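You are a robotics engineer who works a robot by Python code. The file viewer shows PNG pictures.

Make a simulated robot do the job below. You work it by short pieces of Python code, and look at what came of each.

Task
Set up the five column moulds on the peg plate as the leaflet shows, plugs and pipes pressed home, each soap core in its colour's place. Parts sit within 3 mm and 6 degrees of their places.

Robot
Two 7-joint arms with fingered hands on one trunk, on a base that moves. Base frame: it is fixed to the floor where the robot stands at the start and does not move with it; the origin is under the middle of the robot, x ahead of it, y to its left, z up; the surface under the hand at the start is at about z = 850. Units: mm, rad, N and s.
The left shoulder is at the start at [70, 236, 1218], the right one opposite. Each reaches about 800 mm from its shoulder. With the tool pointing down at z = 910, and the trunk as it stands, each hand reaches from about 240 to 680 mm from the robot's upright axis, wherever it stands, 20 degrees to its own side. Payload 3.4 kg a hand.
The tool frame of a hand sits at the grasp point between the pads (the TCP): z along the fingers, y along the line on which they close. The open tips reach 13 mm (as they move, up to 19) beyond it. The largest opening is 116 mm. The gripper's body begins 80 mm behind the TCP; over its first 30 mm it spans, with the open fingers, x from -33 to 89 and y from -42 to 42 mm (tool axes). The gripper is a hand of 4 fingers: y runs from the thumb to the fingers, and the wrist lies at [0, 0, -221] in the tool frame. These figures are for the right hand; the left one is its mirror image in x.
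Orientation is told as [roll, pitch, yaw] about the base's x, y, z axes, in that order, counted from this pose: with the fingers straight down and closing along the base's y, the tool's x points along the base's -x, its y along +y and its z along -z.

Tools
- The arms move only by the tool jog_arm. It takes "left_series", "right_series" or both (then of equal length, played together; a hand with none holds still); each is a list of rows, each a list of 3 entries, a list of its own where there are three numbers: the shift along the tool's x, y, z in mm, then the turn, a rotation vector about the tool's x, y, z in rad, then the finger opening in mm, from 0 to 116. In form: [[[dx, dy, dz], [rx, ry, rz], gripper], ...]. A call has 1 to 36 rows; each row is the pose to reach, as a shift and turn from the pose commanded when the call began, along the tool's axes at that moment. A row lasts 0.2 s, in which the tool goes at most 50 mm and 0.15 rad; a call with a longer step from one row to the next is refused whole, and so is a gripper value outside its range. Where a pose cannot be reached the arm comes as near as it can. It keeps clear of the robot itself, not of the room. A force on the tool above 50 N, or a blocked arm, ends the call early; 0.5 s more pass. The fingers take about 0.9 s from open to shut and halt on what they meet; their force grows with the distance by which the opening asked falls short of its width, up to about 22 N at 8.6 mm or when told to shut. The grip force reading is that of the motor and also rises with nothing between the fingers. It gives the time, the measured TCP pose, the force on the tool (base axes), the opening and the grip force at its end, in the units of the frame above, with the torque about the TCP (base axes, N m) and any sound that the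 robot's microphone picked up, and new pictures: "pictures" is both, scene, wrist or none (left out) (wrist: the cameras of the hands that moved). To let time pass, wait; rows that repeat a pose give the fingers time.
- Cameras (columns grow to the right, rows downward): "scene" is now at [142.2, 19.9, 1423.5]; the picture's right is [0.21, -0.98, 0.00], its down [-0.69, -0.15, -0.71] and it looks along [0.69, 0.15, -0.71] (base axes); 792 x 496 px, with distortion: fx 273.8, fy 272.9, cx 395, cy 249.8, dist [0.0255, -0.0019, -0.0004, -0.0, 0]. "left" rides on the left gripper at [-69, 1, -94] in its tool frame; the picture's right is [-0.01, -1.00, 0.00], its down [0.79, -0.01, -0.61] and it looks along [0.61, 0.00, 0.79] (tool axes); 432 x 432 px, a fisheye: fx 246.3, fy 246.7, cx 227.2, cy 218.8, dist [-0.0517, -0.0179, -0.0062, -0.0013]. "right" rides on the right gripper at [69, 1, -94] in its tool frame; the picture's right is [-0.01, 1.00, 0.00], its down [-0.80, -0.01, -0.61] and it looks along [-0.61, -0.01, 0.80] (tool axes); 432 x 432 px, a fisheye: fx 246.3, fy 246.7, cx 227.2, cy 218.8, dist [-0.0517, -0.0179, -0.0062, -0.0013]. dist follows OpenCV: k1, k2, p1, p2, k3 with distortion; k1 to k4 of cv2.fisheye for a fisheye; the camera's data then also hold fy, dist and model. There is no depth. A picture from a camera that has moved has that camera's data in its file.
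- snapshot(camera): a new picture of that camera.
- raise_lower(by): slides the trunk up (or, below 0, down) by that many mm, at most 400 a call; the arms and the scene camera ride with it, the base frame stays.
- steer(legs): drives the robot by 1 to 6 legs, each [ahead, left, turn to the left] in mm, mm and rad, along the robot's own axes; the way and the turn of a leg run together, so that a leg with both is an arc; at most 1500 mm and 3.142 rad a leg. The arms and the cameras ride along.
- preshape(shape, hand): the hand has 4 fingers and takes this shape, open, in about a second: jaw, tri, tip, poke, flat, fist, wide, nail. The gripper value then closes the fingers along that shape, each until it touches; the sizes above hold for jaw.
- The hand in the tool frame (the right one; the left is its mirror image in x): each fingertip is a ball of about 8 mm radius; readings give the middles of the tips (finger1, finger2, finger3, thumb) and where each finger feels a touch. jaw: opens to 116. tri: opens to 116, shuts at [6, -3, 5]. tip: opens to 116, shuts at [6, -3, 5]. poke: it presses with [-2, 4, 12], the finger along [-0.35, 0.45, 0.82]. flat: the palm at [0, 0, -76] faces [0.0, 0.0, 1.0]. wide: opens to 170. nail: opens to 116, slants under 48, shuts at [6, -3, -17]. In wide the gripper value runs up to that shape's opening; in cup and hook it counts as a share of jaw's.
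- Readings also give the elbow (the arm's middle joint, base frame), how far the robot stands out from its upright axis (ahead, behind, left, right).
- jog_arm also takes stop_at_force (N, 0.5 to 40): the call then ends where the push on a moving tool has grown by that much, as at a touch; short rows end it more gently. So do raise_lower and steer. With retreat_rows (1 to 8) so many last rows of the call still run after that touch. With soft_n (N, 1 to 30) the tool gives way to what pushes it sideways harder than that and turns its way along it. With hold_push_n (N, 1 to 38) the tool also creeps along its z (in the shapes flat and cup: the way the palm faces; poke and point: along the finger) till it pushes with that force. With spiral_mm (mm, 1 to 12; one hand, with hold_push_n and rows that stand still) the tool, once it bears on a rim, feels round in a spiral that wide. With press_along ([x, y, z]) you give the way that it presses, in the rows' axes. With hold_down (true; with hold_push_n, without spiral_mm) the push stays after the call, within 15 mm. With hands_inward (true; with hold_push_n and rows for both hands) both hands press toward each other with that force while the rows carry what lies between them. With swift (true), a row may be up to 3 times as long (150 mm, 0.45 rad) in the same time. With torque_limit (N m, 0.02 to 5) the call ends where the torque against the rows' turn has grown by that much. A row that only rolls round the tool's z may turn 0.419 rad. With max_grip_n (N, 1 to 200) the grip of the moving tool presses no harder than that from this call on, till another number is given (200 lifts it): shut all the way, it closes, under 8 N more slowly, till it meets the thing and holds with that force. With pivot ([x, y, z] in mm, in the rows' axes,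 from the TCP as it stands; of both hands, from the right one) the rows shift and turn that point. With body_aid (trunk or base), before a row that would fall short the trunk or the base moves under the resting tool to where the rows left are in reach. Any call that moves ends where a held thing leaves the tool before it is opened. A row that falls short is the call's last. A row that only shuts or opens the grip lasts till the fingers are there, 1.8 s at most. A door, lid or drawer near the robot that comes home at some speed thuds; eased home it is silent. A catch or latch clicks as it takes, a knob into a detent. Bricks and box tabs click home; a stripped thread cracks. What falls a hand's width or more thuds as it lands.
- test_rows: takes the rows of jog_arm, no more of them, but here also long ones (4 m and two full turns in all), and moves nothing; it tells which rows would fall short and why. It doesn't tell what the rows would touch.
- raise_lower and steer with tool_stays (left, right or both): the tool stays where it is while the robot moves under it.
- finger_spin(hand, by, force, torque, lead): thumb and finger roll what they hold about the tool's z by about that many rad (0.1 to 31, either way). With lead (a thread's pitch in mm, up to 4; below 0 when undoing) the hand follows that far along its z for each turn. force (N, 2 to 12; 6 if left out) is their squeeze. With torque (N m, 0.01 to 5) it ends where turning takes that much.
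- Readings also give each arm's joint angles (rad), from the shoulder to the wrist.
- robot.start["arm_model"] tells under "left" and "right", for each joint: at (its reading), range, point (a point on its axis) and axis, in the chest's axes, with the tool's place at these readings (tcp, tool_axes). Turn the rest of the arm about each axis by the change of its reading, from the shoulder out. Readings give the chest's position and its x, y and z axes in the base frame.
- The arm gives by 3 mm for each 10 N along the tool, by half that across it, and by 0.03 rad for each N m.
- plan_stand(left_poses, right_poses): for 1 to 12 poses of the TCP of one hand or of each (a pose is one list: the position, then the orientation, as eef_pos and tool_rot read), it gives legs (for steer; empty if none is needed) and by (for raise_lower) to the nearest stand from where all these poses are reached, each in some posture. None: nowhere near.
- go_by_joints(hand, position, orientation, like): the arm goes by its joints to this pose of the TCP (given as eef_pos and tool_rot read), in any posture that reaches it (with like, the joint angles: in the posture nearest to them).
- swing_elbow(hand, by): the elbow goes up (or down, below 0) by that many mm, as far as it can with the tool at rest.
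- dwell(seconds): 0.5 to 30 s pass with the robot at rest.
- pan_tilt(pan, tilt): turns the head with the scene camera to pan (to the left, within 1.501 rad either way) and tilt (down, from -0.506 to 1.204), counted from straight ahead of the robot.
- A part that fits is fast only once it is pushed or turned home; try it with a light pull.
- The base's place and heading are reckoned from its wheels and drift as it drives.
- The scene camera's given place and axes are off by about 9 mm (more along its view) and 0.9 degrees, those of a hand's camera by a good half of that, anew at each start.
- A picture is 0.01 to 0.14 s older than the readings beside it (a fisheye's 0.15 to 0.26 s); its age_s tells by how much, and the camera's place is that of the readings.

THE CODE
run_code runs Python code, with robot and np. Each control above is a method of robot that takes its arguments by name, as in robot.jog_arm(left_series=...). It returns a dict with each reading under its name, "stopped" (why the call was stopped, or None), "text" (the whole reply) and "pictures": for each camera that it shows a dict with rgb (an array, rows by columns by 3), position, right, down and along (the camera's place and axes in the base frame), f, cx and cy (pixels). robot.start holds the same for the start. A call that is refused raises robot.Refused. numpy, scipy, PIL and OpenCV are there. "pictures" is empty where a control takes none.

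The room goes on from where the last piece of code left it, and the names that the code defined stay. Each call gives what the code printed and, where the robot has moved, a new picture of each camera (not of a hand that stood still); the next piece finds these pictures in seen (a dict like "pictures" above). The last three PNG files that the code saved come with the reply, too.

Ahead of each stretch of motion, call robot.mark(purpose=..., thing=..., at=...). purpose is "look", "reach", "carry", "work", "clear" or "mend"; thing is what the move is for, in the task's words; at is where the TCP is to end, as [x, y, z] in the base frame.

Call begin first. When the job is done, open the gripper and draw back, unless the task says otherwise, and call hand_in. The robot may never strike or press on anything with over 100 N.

Request:
begin()

```text
The code runs in /workdir/runs/start0.
clock: 0.0
left_eef_pos: [388.0, 273.0, 1160.1]
left_tool_rot: [0.0, 0.001, 0.001]
left_wrist_force: [0.4, 0.8, 0.6]
left_moment: [-0.03, 0.0, -0.01]
left_grip_width: 115.9
left_finger_force: 0.1
left_shape: jaw
left_fingertips: [[-18.9, 66.2, 4.6], [18.3, 66.4, 5.2], [19.3, -66.3, 4.4], [-19.2, -65.4, 5.1]]
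left_joint angles: [-0.22, 2.229, 0.529, 2.016, -0.894, 1.494, -0.899]
left_elbow: [131.8, 444.2, 1388.8]
right_eef_pos: [524.4, -54.2, 1186.5]
right_tool_rot: [0.002, 0.0, 0.002]
right_wrist_force: [-0.2, -0.1, -0.3]
right_moment: [0.01, 0.01, 0.03]
right_grip_width: 116.0
right_finger_force: 0.1
right_shape: jaw
right_fingertips: [[18.9, 66.5, 5.2], [-19.2, 66.0, 5.1], [-18.7, -65.4, 4.7], [19.1, -66.0, 4.5]]
right_joint angles: [2.131, 0.204, -1.85, 1.1, -1.018, 1.691, 2.423]
right_elbow: [305.1, -268.0, 1360.8]
trunk travel left (down, up): [-725.0, 215.0]
robot x, y, heading: [-1.5, -2.4, -0.001]
stands out: [575.0, 263.0, 523.0, 337.0]
chest position: [2.6, 1.4, 1219.0]
chest axes: [[1.0, 0.0, -0.0026], [0.0, 1.0, -0.0009], [0.0026, 0.0009, 1.0]]
head pan, tilt: [0.208, 0.785]
at 0 s; pictures: scene, right, left
```

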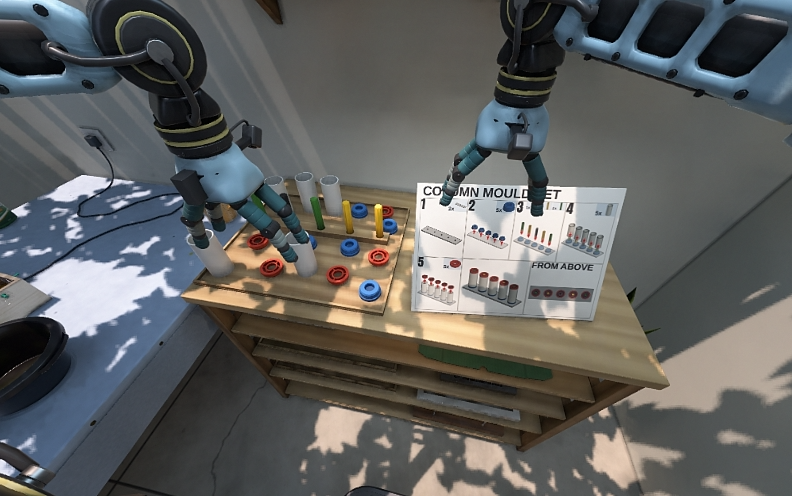

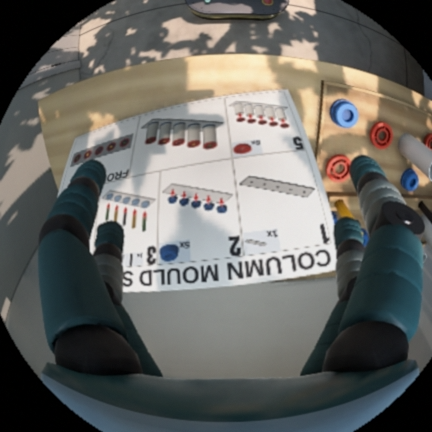

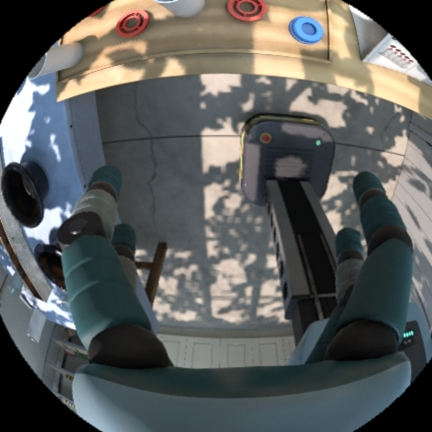

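```python
from PIL import Image
import cv2, os
print(robot.start.keys())
P=robot.start['pictures']
for k,v in P.items():
    print(k,{a:(b if a!='rgb' else b.shape) for a,b in v.items()})
def crop(img,box,s,name):
    im=Image.fromarray(img).crop(box)
    im=im.resize((int(im.width*s),int(im.height*s)),Image.LANCZOS)
    im.save(name)
crop(P['scene']['rgb'],(405,170,640,330),5,'a.png')
crop(P['scene']['rgb'],(170,150,420,330),5,'b.png')
im=np.ascontiguousarray(P['right']['rgb'][::-1,::-1])
crop(im,(80,120,390,360),4,'c.png')
print(robot.start['arm_model'])
```

```text
dict_keys(['stopped', 'text', 'clock', 'left_eef_pos', 'left_tool_rot', 'left_wrist_force', 'left_moment', 'left_grip_width', 'left_finger_force', 'left_shape', 'left_fingertips', 'left_joint angles', 'left_elbow', 'right_eef_pos', 'right_tool_rot', 'right_wrist_force', 'right_moment', 'right_grip_width', 'right_finger_force', 'right_shape', 'right_fingertips', 'right_joint angles', 'right_elbow', 'trunk travel left (down, up)', 'robot x, y, heading', 'stands out', 'chest position', 'chest axes', 'head pan, tilt', 'pictures', 'arm_model'])
scene {'position': array([ 142.2,   19.9, 1423.5]), 'right': array([ 2.062e-01, -9.785e-01,  4.000e-04]), 'down': array([-0.6936, -0.1464, -0.7053]), 'along': array([ 0.6902,  0.1452, -0.7089]), 'f': 273.8, 'cx': 395.0, 'cy': 249.8, 'fy': 272.9, 'dist': array([ 0.0255, -0.0019, -0.0004, -0.    ,  0.    ]), 'model': 'radial', 'age_s': 0.043, 'rgb': (496, 792, 3)}
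right {'position': array([ 456.2,  -53. , 1279.8]), 'right': array([ 0.0082,  1.    , -0.0021]), 'down': array([ 0.7953, -0.0053,  0.6062]), 'along': array([ 0.6062, -0.0066, -0.7953]), 'f': 246.3, 'cx': 227.2, 'cy': 218.8, 'fy': 246.7, 'dist': array([-0.0517, -0.0179, -0.0062, -0.0013]), 'model': 'fisheye', 'age_s': 0.207, 'rgb': (432, 432, 3)}
left {'position': array([ 457.9,  274.6, 1255.5]), 'right': array([ 0.0113, -0.9999,  0.0018]), 'down': array([-0.7953, -0.0078,  0.6062]), 'along': array([-0.6061, -0.0082, -0.7953]), 'f': 246.3, 'cx': 227.2, 'cy': 218.8, 'fy': 246.7, 'dist': array([-0.0517, -0.0179, -0.0062, -0.0013]), 'model': 'fisheye', 'age_s': 0.203, 'rgb': (432, 432, 3)}
{'left': {'at': [-0.21974, 2.22896, 0.52936, 2.01551, -0.89396, 1.49435, -0.89919], 'range': [[-1.15192, 2.96706], [-0.40143, 2.56563], [-2.56563, 2.56563], [0.03491, 2.51327], [-2.86234, 2.86234], [-2.00713, 2.00713], [-3.00197, 3.00197]], 'point': [[66.8, 168.1, 0.4], [66.8, 235.0, 0.5], [77.6, 299.8, 49.6], [129.5, 442.3, 169.9], [220.3, 398.8, 180.8], [381.6, 271.1, 165.7], [381.9, 271.1, 110.7]], 'axis': [[0.0, -1.0, -0.0009], [0.9765, 0.0002, -0.2154], [-0.1317, -0.7906, -0.598], [0.3461, 0.5287, -0.7751], [-0.7819, 0.6191, 0.0731], [0.621, 0.7838, 0.0039], [-0.005, -0.001, 1.0]], 'slides': [False, False, False, False, False, False, False], 'tcp': [382.7, 271.3, -55.7], 'tool_axes': [[-1.0, -0.0016, -0.005], [-0.0016, 1.0, 0.001], [0.005, 0.001, -1.0]]}, 'right': {'at': [2.1314, 0.20368, -1.84953, 1.09973, -1.01735, 1.69053, 2.42287], 'range': [[-1.15192, 2.96706], [-0.40143, 2.56563], [-2.56563, 2.56563], [0.03491, 2.51327], [-2.86234, 2.86234], [-2.00713, 2.00713], [-3.00197, 3.00197]], 'point': [[66.8, -170.3, 0.1], [66.8, -237.2, 0.0], [134.7, -253.8, 42.9], [302.2, -265.7, 139.3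], [382.7, -210.5, 166.3], [517.5, -56.3, 191.7], [517.8, -56.3, 136.7]], 'axis': [[0.0, -1.0, -0.0009], [0.5339, 0.0008, -0.8455], [0.8281, -0.2027, 0.5227], [-0.4663, 0.2687, 0.8428], [0.6532, 0.7471, 0.1231], [-0.7526, 0.6584, -0.0027], [0.0044, 0.001, -1.0]], 'slides': [False, False, False, False, False, False, False], 'tcp': [518.5, -56.1, -29.7], 'tool_axes': [[-1.0, 0.0001, -0.0044], [0.0001, 1.0, 0.001], [0.0044, 0.001, -1.0]]}}
at 0 s; pictures: a.png, b.png, c.png
```

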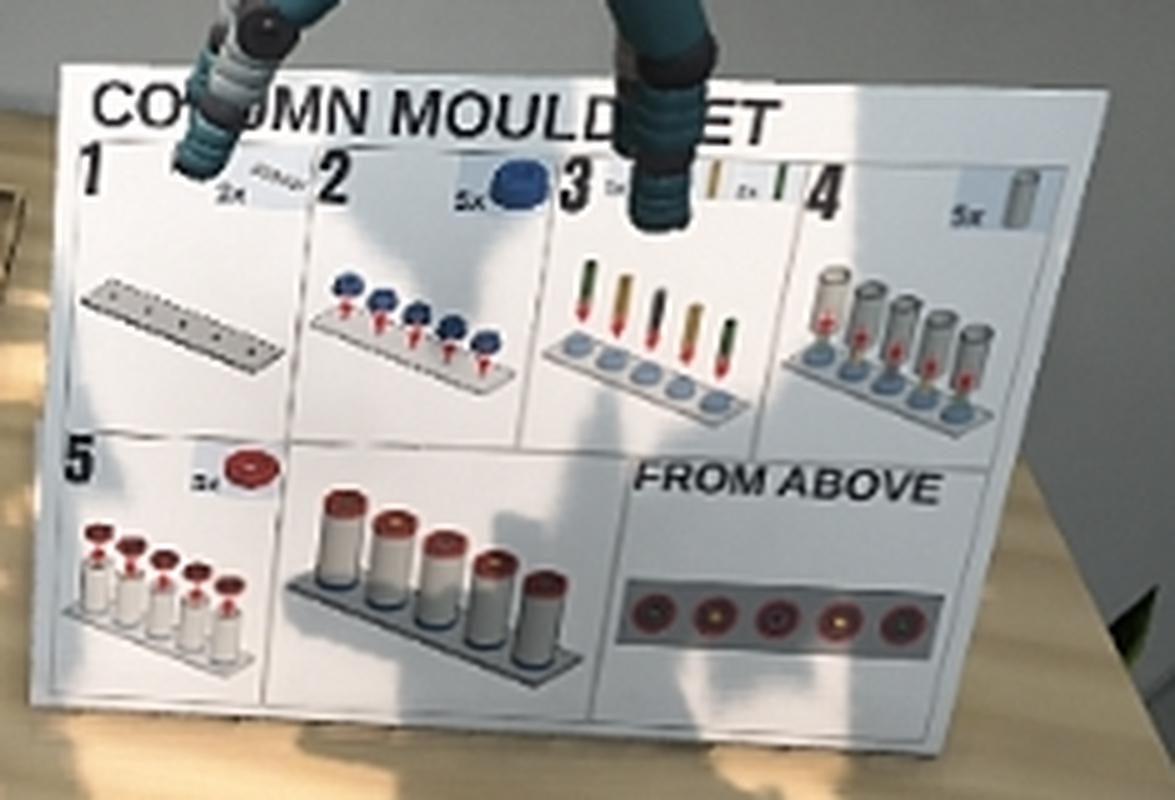

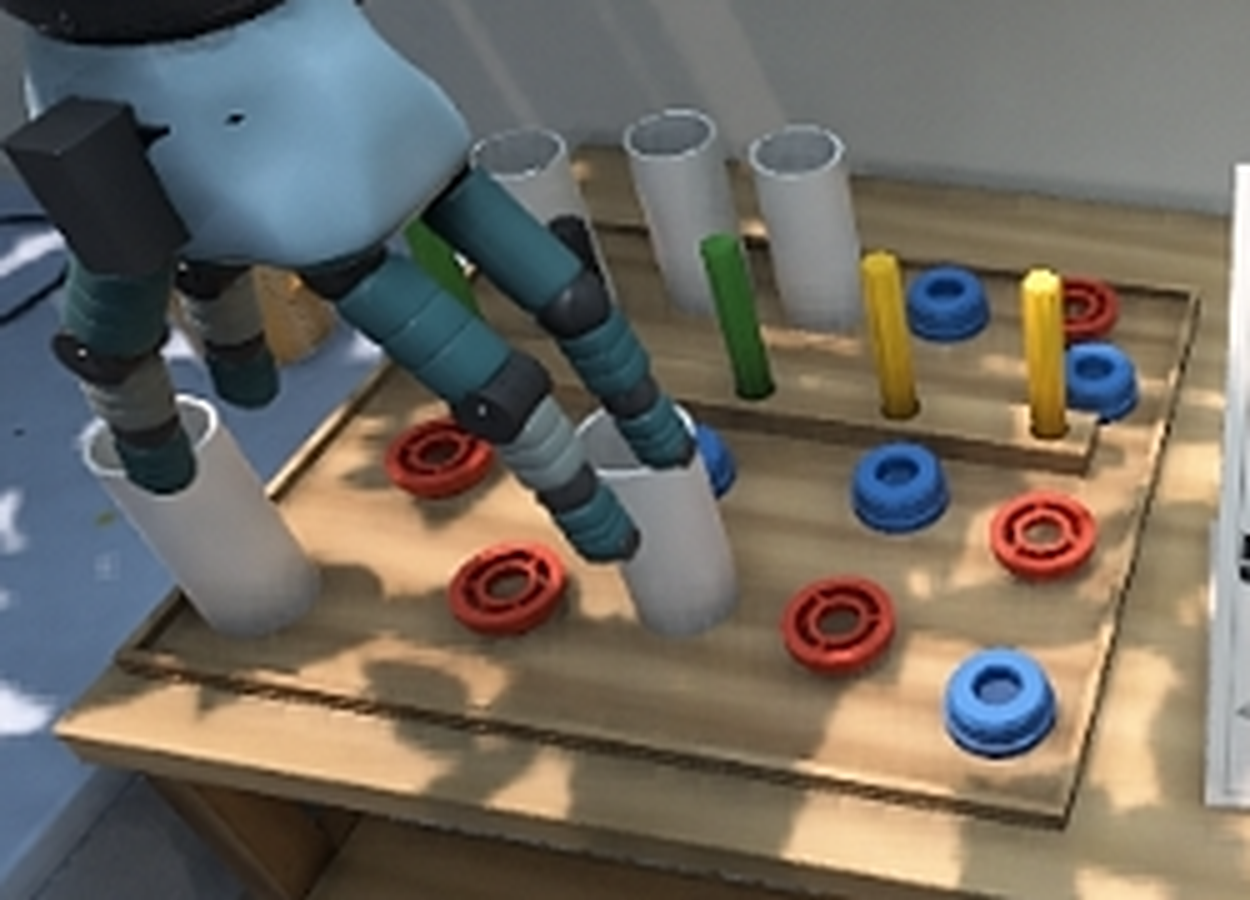

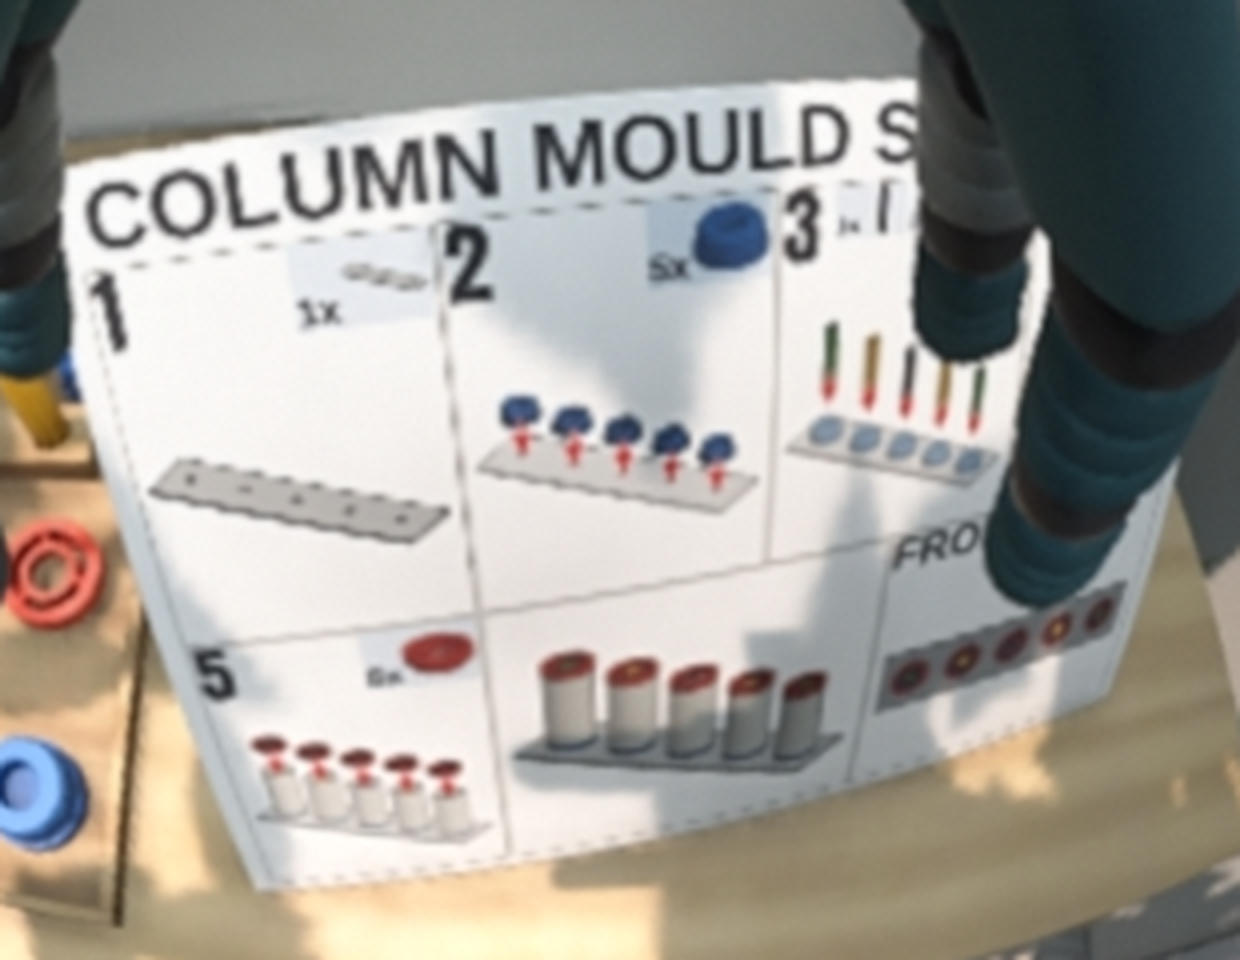

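```python
robot.mark(purpose="look", thing="peg plate", at=[388,273,1160])
r=robot.pan_tilt(pan=1.2,tilt=0.785)
print(r['text'])
S1=r['pictures']['scene']
crop(S1['rgb'],(0,0,792,496),2,'a.png')
```

```text
clock: 1.7
left_eef_pos: [388.0, 273.2, 1159.7]
left_tool_rot: [0.0, 0.003, 0.001]
left_wrist_force: [-1.8, -0.2, -0.6]
left_moment: [0.0, 0.0, 0.02]
left_grip_width: 115.9
left_finger_force: 0.1
left_shape: jaw
left_fingertips: [[-18.9, 66.2, 4.6], [18.3, 66.4, 5.2], [19.3, -66.3, 4.4], [-19.2, -65.4, 5.1]]
left_joint angles: [-0.22, 2.229, 0.529, 2.016, -0.894, 1.494, -0.901]
left_elbow: [131.8, 444.2, 1388.8]
right_eef_pos: [524.0, -54.4, 1186.0]
right_tool_rot: [0.0, 0.002, 0.002]
right_wrist_force: [0.2, 0.8, 0.7]
right_moment: [0.0, 0.02, -0.04]
right_grip_width: 116.0
right_finger_force: 0.1
right_shape: jaw
right_fingertips: [[18.9, 66.5, 5.2], [-19.2, 66.0, 5.1], [-18.7, -65.4, 4.7], [19.1, -66.0, 4.5]]
right_joint angles: [2.131, 0.204, -1.85, 1.101, -1.018, 1.691, 2.424]
right_elbow: [304.4, -266.4, 1356.5]
trunk travel left (down, up): [-725.0, 215.0]
robot x, y, heading: [-1.5, -2.4, -0.001]
stands out: [575.0, 263.0, 523.0, 337.0]
chest position: [2.6, 1.5, 1219.0]
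chest axes: [[1.0, 0.0, -0.0026], [0.0, 1.0, -0.001], [0.0026, 0.001, 1.0]]
head pan, tilt: [1.203, 0.785]
at 2 s; pictures: scene, a.png
```

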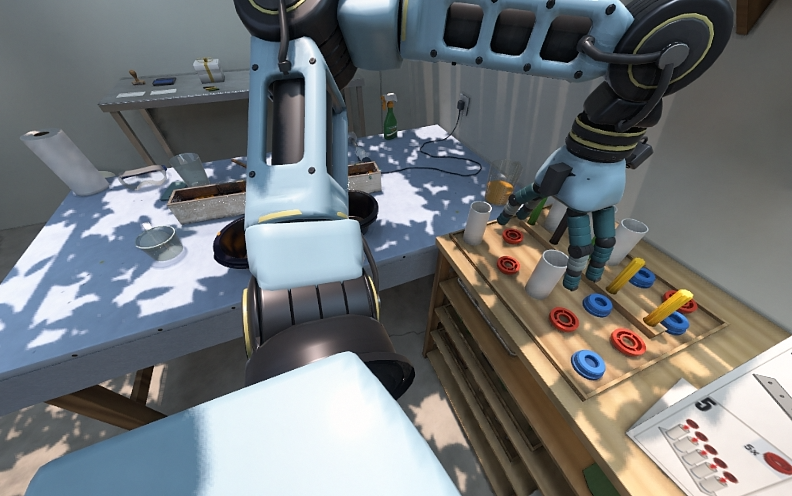

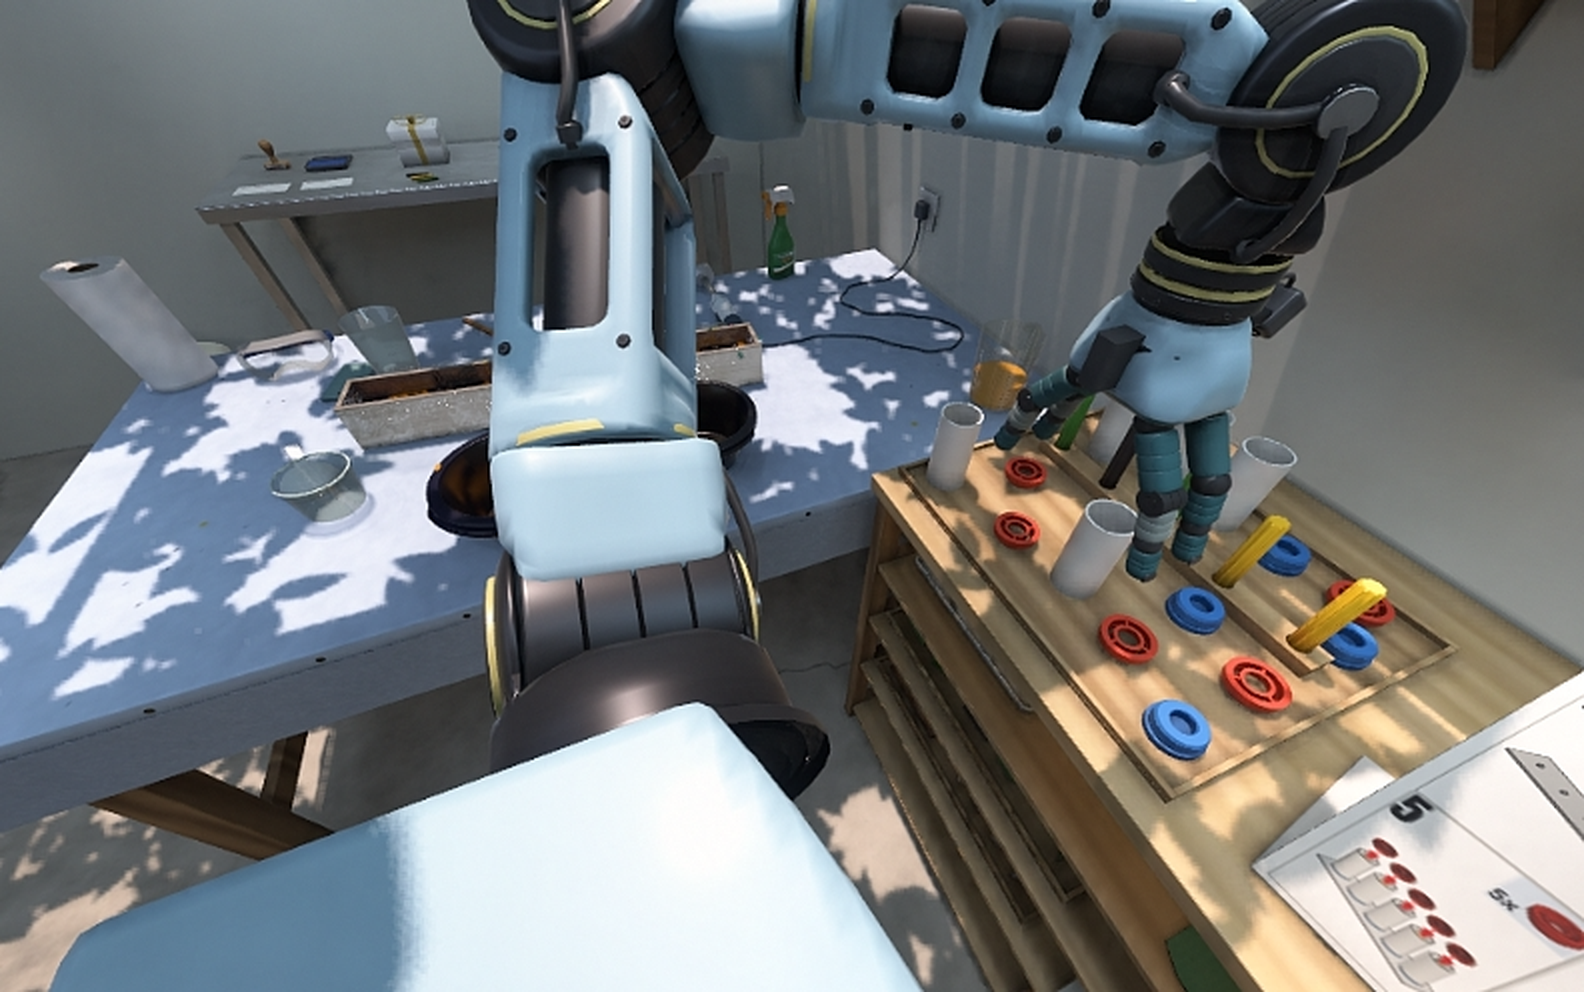

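```python
S0=P['scene']
def gam(img,g): return (255*(img/255.)**g).astype(np.uint8)
crop(gam(S0['rgb'],0.6),(190,290,680,480),3,'a.png')
crop(gam(S1['rgb'],0.6),(400,220,700,496),4,'b.png')
crop(gam(P['left']['rgb'],0.8),(0,0,432,432),3,'c.png')
```

```text
at 2 s; pictures: a.png, b.png, c.png
```

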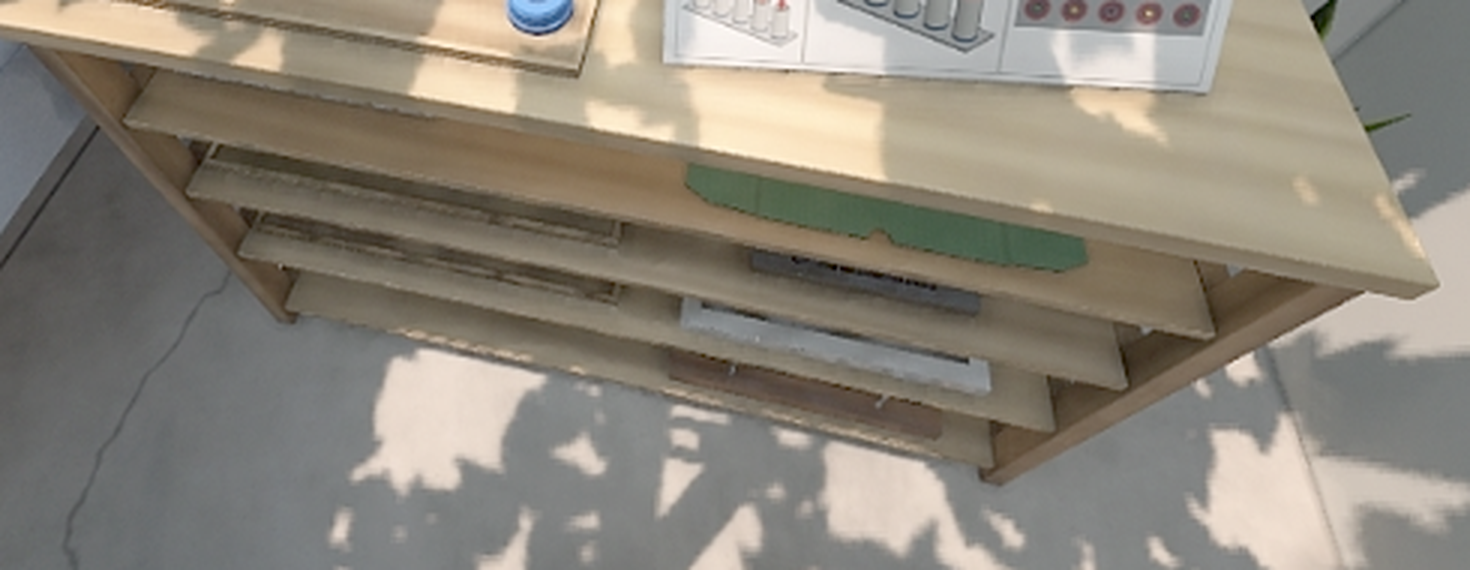

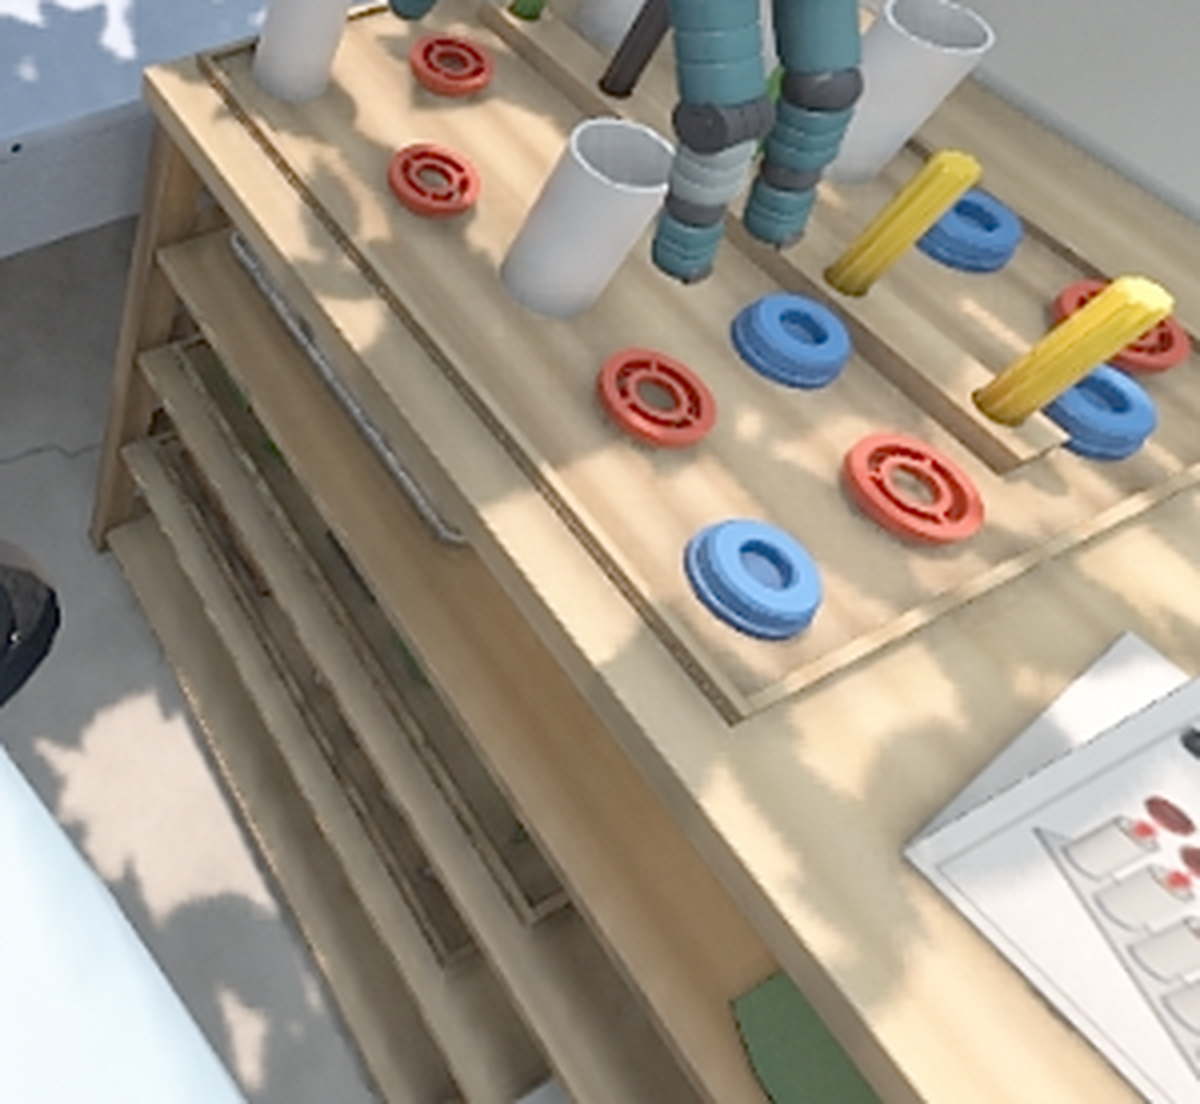

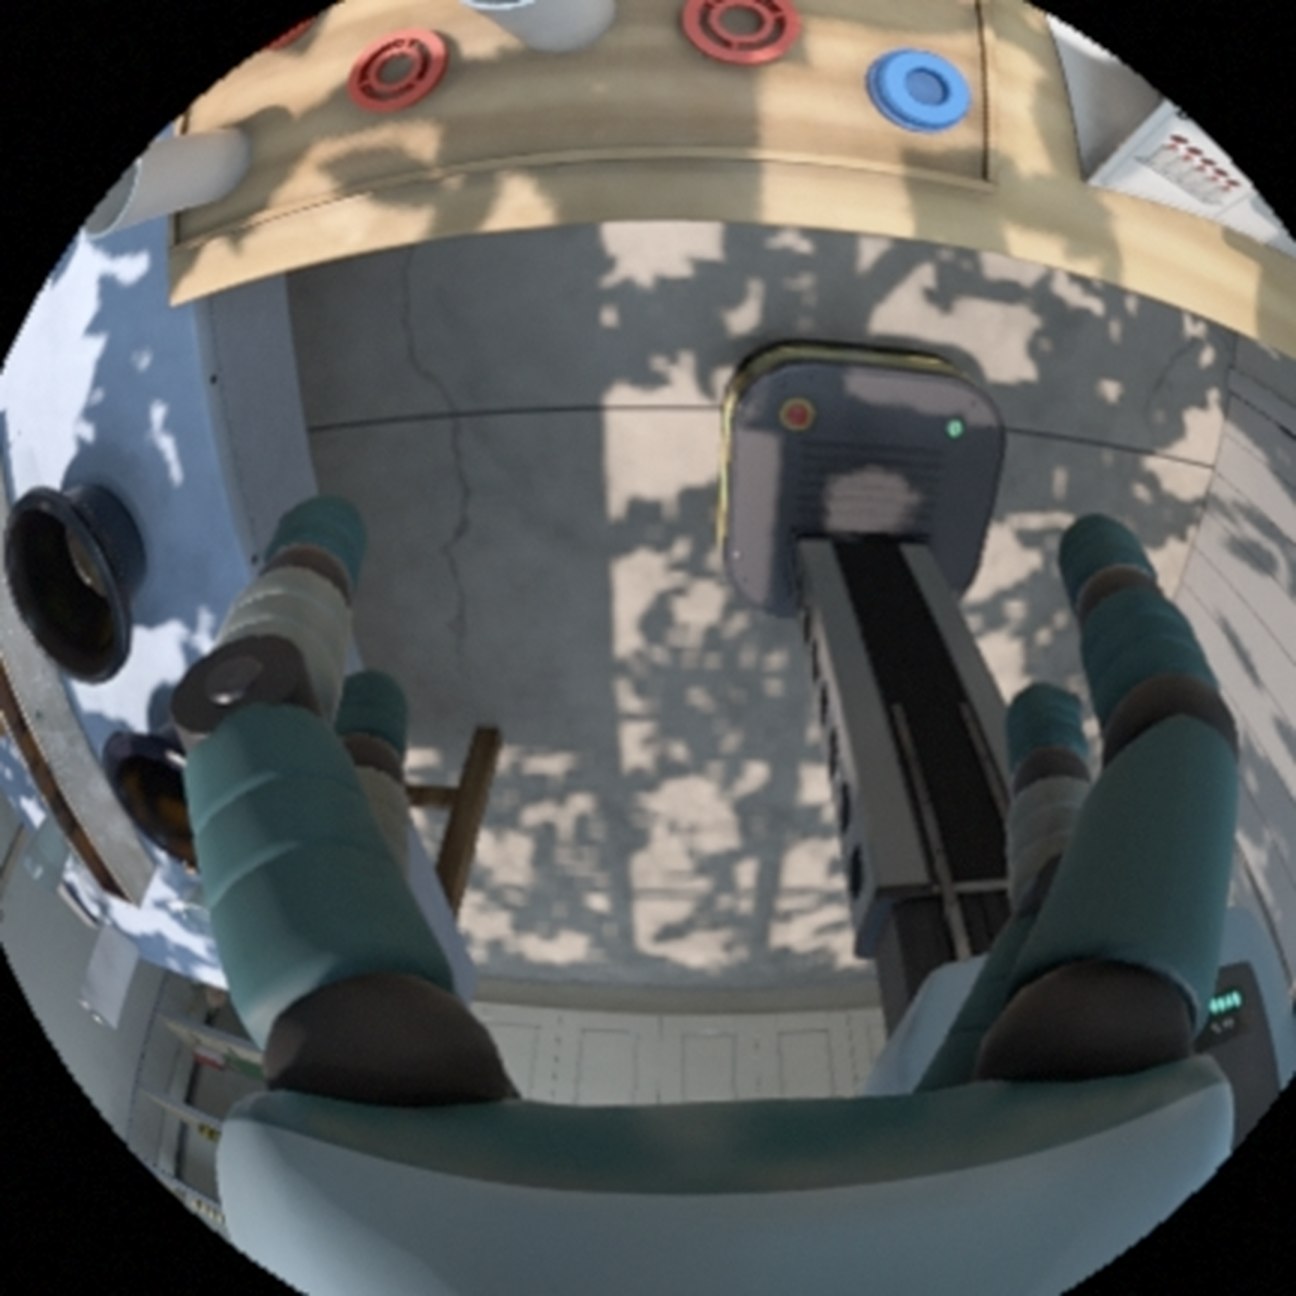

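```python
robot.mark(purpose="look", thing="peg plate", at=[388,273,1160])
r=robot.pan_tilt(pan=-1.3,tilt=0.6)
S2=r['pictures']['scene']
crop(S2['rgb'],(0,0,792,496),2,'a.png')
crop(gam(S1['rgb'],0.8),(0,40,400,330),4,'b.png')
```

```text
at 4 s; pictures: scene, a.png, b.png
```

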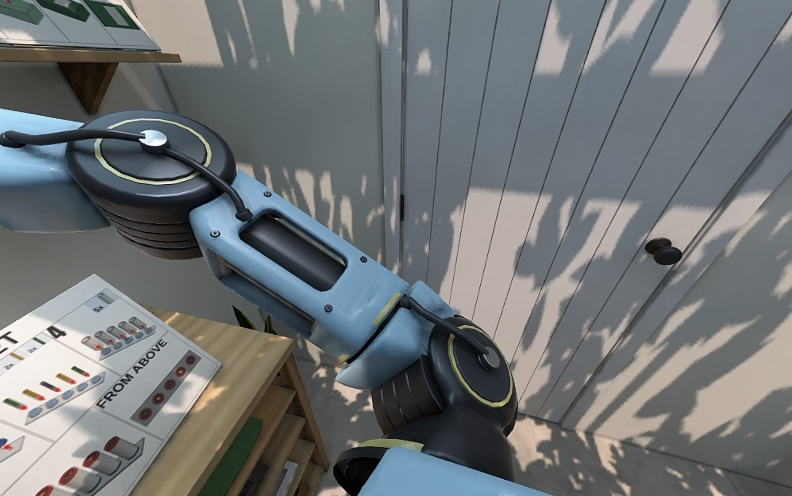

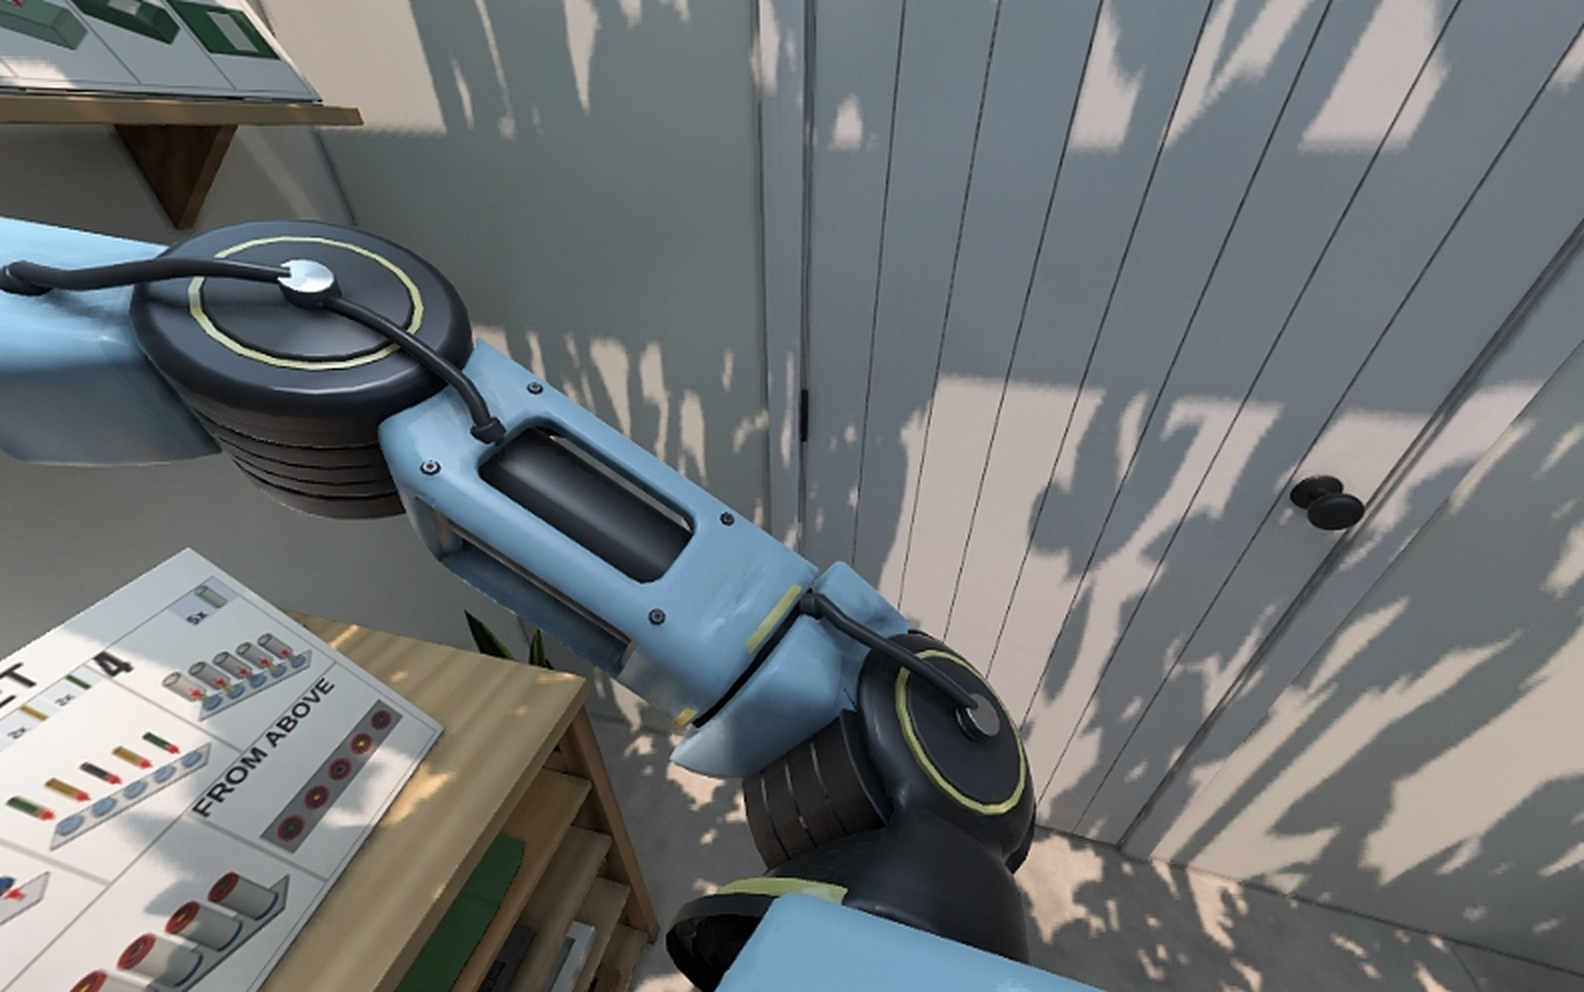

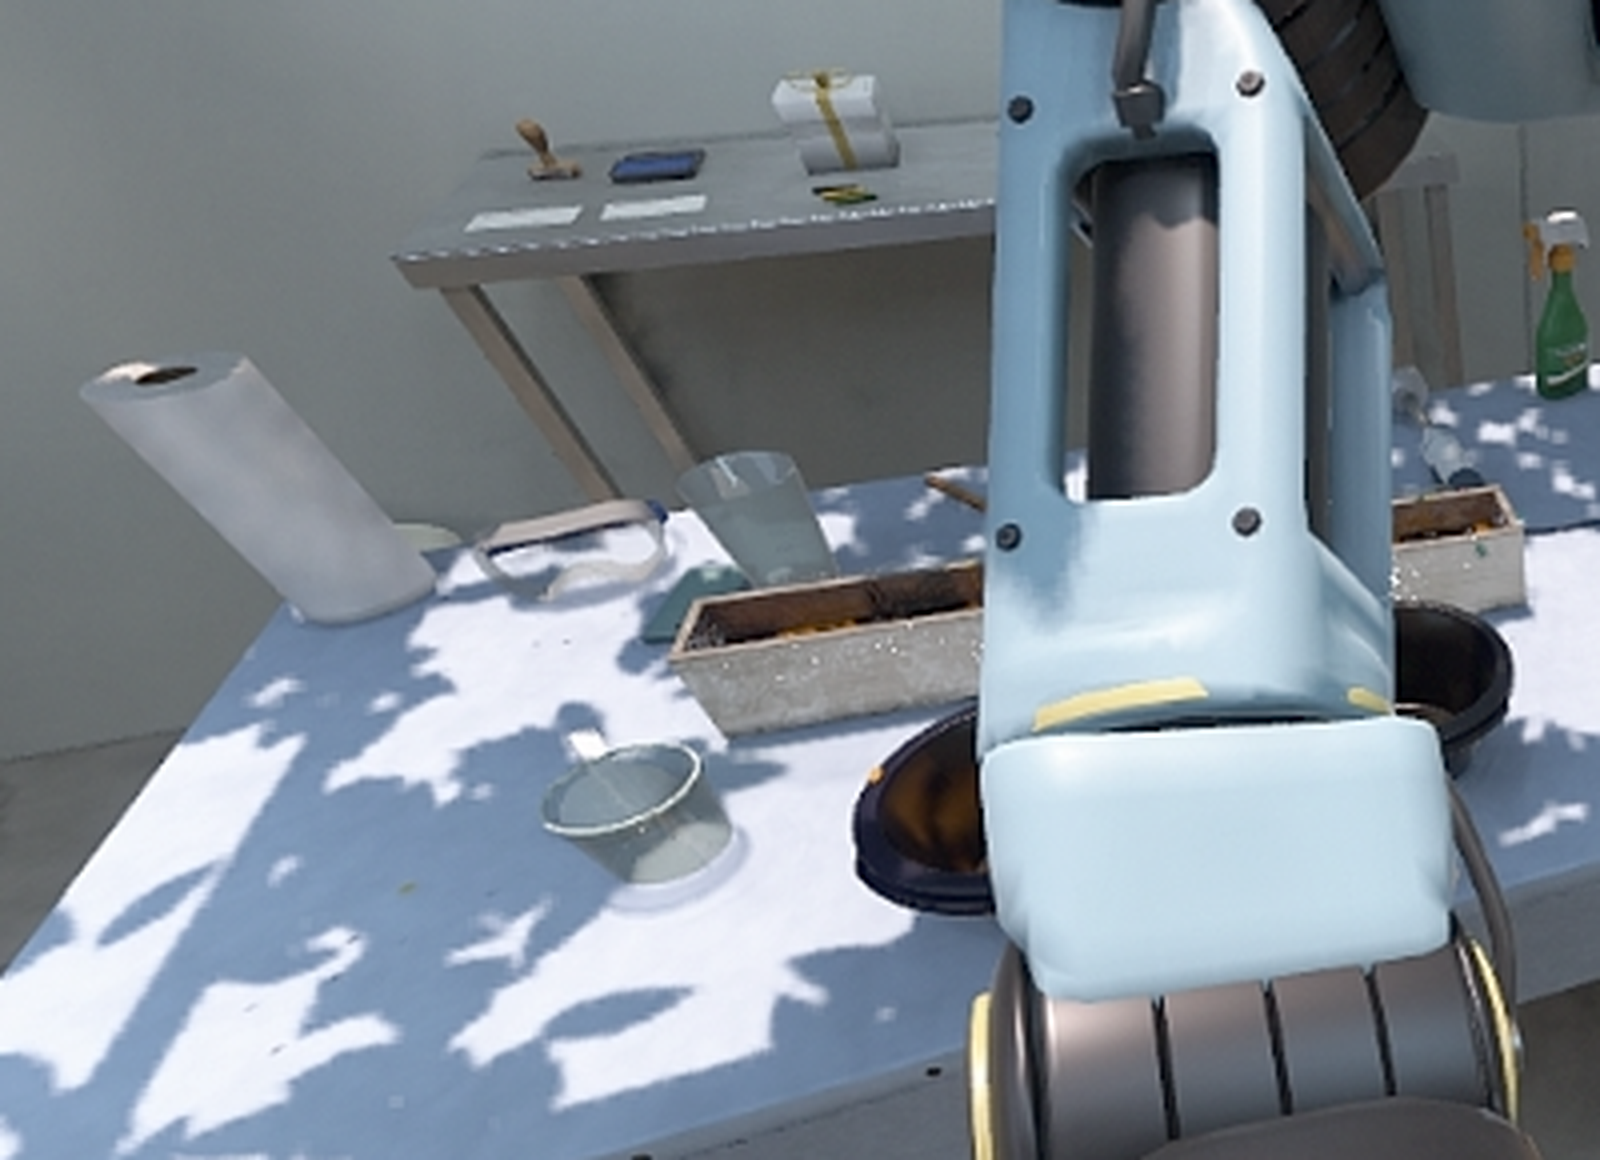

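```python
def rays(cam,uv):
    uv=np.asarray(uv,float).reshape(-1,1,2)
    K=np.array([[cam['f'],0,cam['cx']],[0,cam['fy'],cam['cy']],[0,0,1.]])
    if cam['model']=='fisheye':
        x=(uv[:,0,0]-cam['cx'])/cam['f']; y=(uv[:,0,1]-cam['cy'])/cam['fy']
        rd=np.hypot(x,y); th=rd.copy(); k=cam['dist']
        for i in range(30):
            f=th*(1+k[0]*th**2+k[1]*th**4+k[2]*th**6+k[3]*th**8)-rd
            df=1+3*k[0]*th**2+5*k[1]*th**4+7*k[2]*th**6+9*k[3]*th**8
            th=np.clip(th-f/np.maximum(df,0.1),0,1.6)
        s=np.sin(th)/np.maximum(rd,1e-9)
        d=np.stack([x*s,y*s,np.cos(th)],1)
    else:
        n=cv2.undistortPoints(uv,K,cam['dist']).reshape(-1,2)
        d=np.c_[n,np.ones(len(n))]
    R=np.stack([cam['right'],cam['down'],cam['along']],1)
    d=d@R.T
    return d/np.linalg.norm(d,axis=1,keepdims=True)
def onz(cam,uv,z):
    d=rays(cam,uv); t=(z-cam['position'][2])/d[:,2]
    return cam['position']+d*t[:,None]
def proj(cam,X):
    X=np.asarray(X,float).reshape(-1,3)
    R=np.stack([cam['right'],cam['down'],cam['along']],1)
    p=(X-cam['position'])@R
    k=cam['dist']
    if cam['model']=='fisheye':
        r=np.hypot(p[:,0],p[:,1]); th=np.arctan2(r,p[:,2])
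        td=th*(1+k[0]*th**2+k[1]*th**4+k[2]*th**6+k[3]*th**8)
        s=td/np.maximum(r,1e-9)
        return np.stack([cam['cx']+cam['f']*p[:,0]*s,cam['cy']+cam['fy']*p[:,1]*s],1)
    x=p[:,0]/p[:,2]; y=p[:,1]/p[:,2]; r2=x*x+y*y
    rad=1+k[0]*r2+k[1]*r2**2+k[4]*r2**3
    xd=x*rad+2*k[2]*x*y+k[3]*(r2+2*x*x); yd=y*rad+k[2]*(r2+2*y*y)+2*k[3]*x*y
    return np.stack([cam['cx']+cam['f']*xd,cam['cy']+cam['fy']*yd],1)
def ortho(cam,x0,x1,y0,y1,z,s):
    # top view: up = +x, left = +y
    xs=np.arange(x1,x0,-1/s); ys=np.arange(y1,y0,-1/s)
    X,Y=np.meshgrid(xs,ys,indexing='ij')
    pts=np.stack([X.ravel(),Y.ravel(),np.full(X.size,z)],1)
    uv=proj(cam,pts).astype(np.float32)
    bad=((pts-cam['position'])@cam['along'])<(0 if cam['model']=='fisheye' else 30)
    uv[bad]=-10
    return cv2.remap(cam['rgb'],uv[:,0].reshape(X.shape),uv[:,1].reshape(X.shape),cv2.INTER_CUBIC)
crop(gam(P['left']['rgb'],0.8),(0,250,110,410),8,'a.png')
Image.fromarray(ortho(S1,-1000,1000,-200,1800,850,0.6)).save('b.png')
Image.fromarray(ortho(P['left'],-1000,1000,-200,1800,850,0.6)).save('c.png')
print(onz(P['left'],[[33,327]],850),onz(P['left'],[[33,327]],750))
```

```text
[[-853.97620527 1673.10563088  850.        ]] [[-1177.49684776  2017.98988017   750.        ]]
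at 4 s; pictures: a.png, b.png, c.png
```

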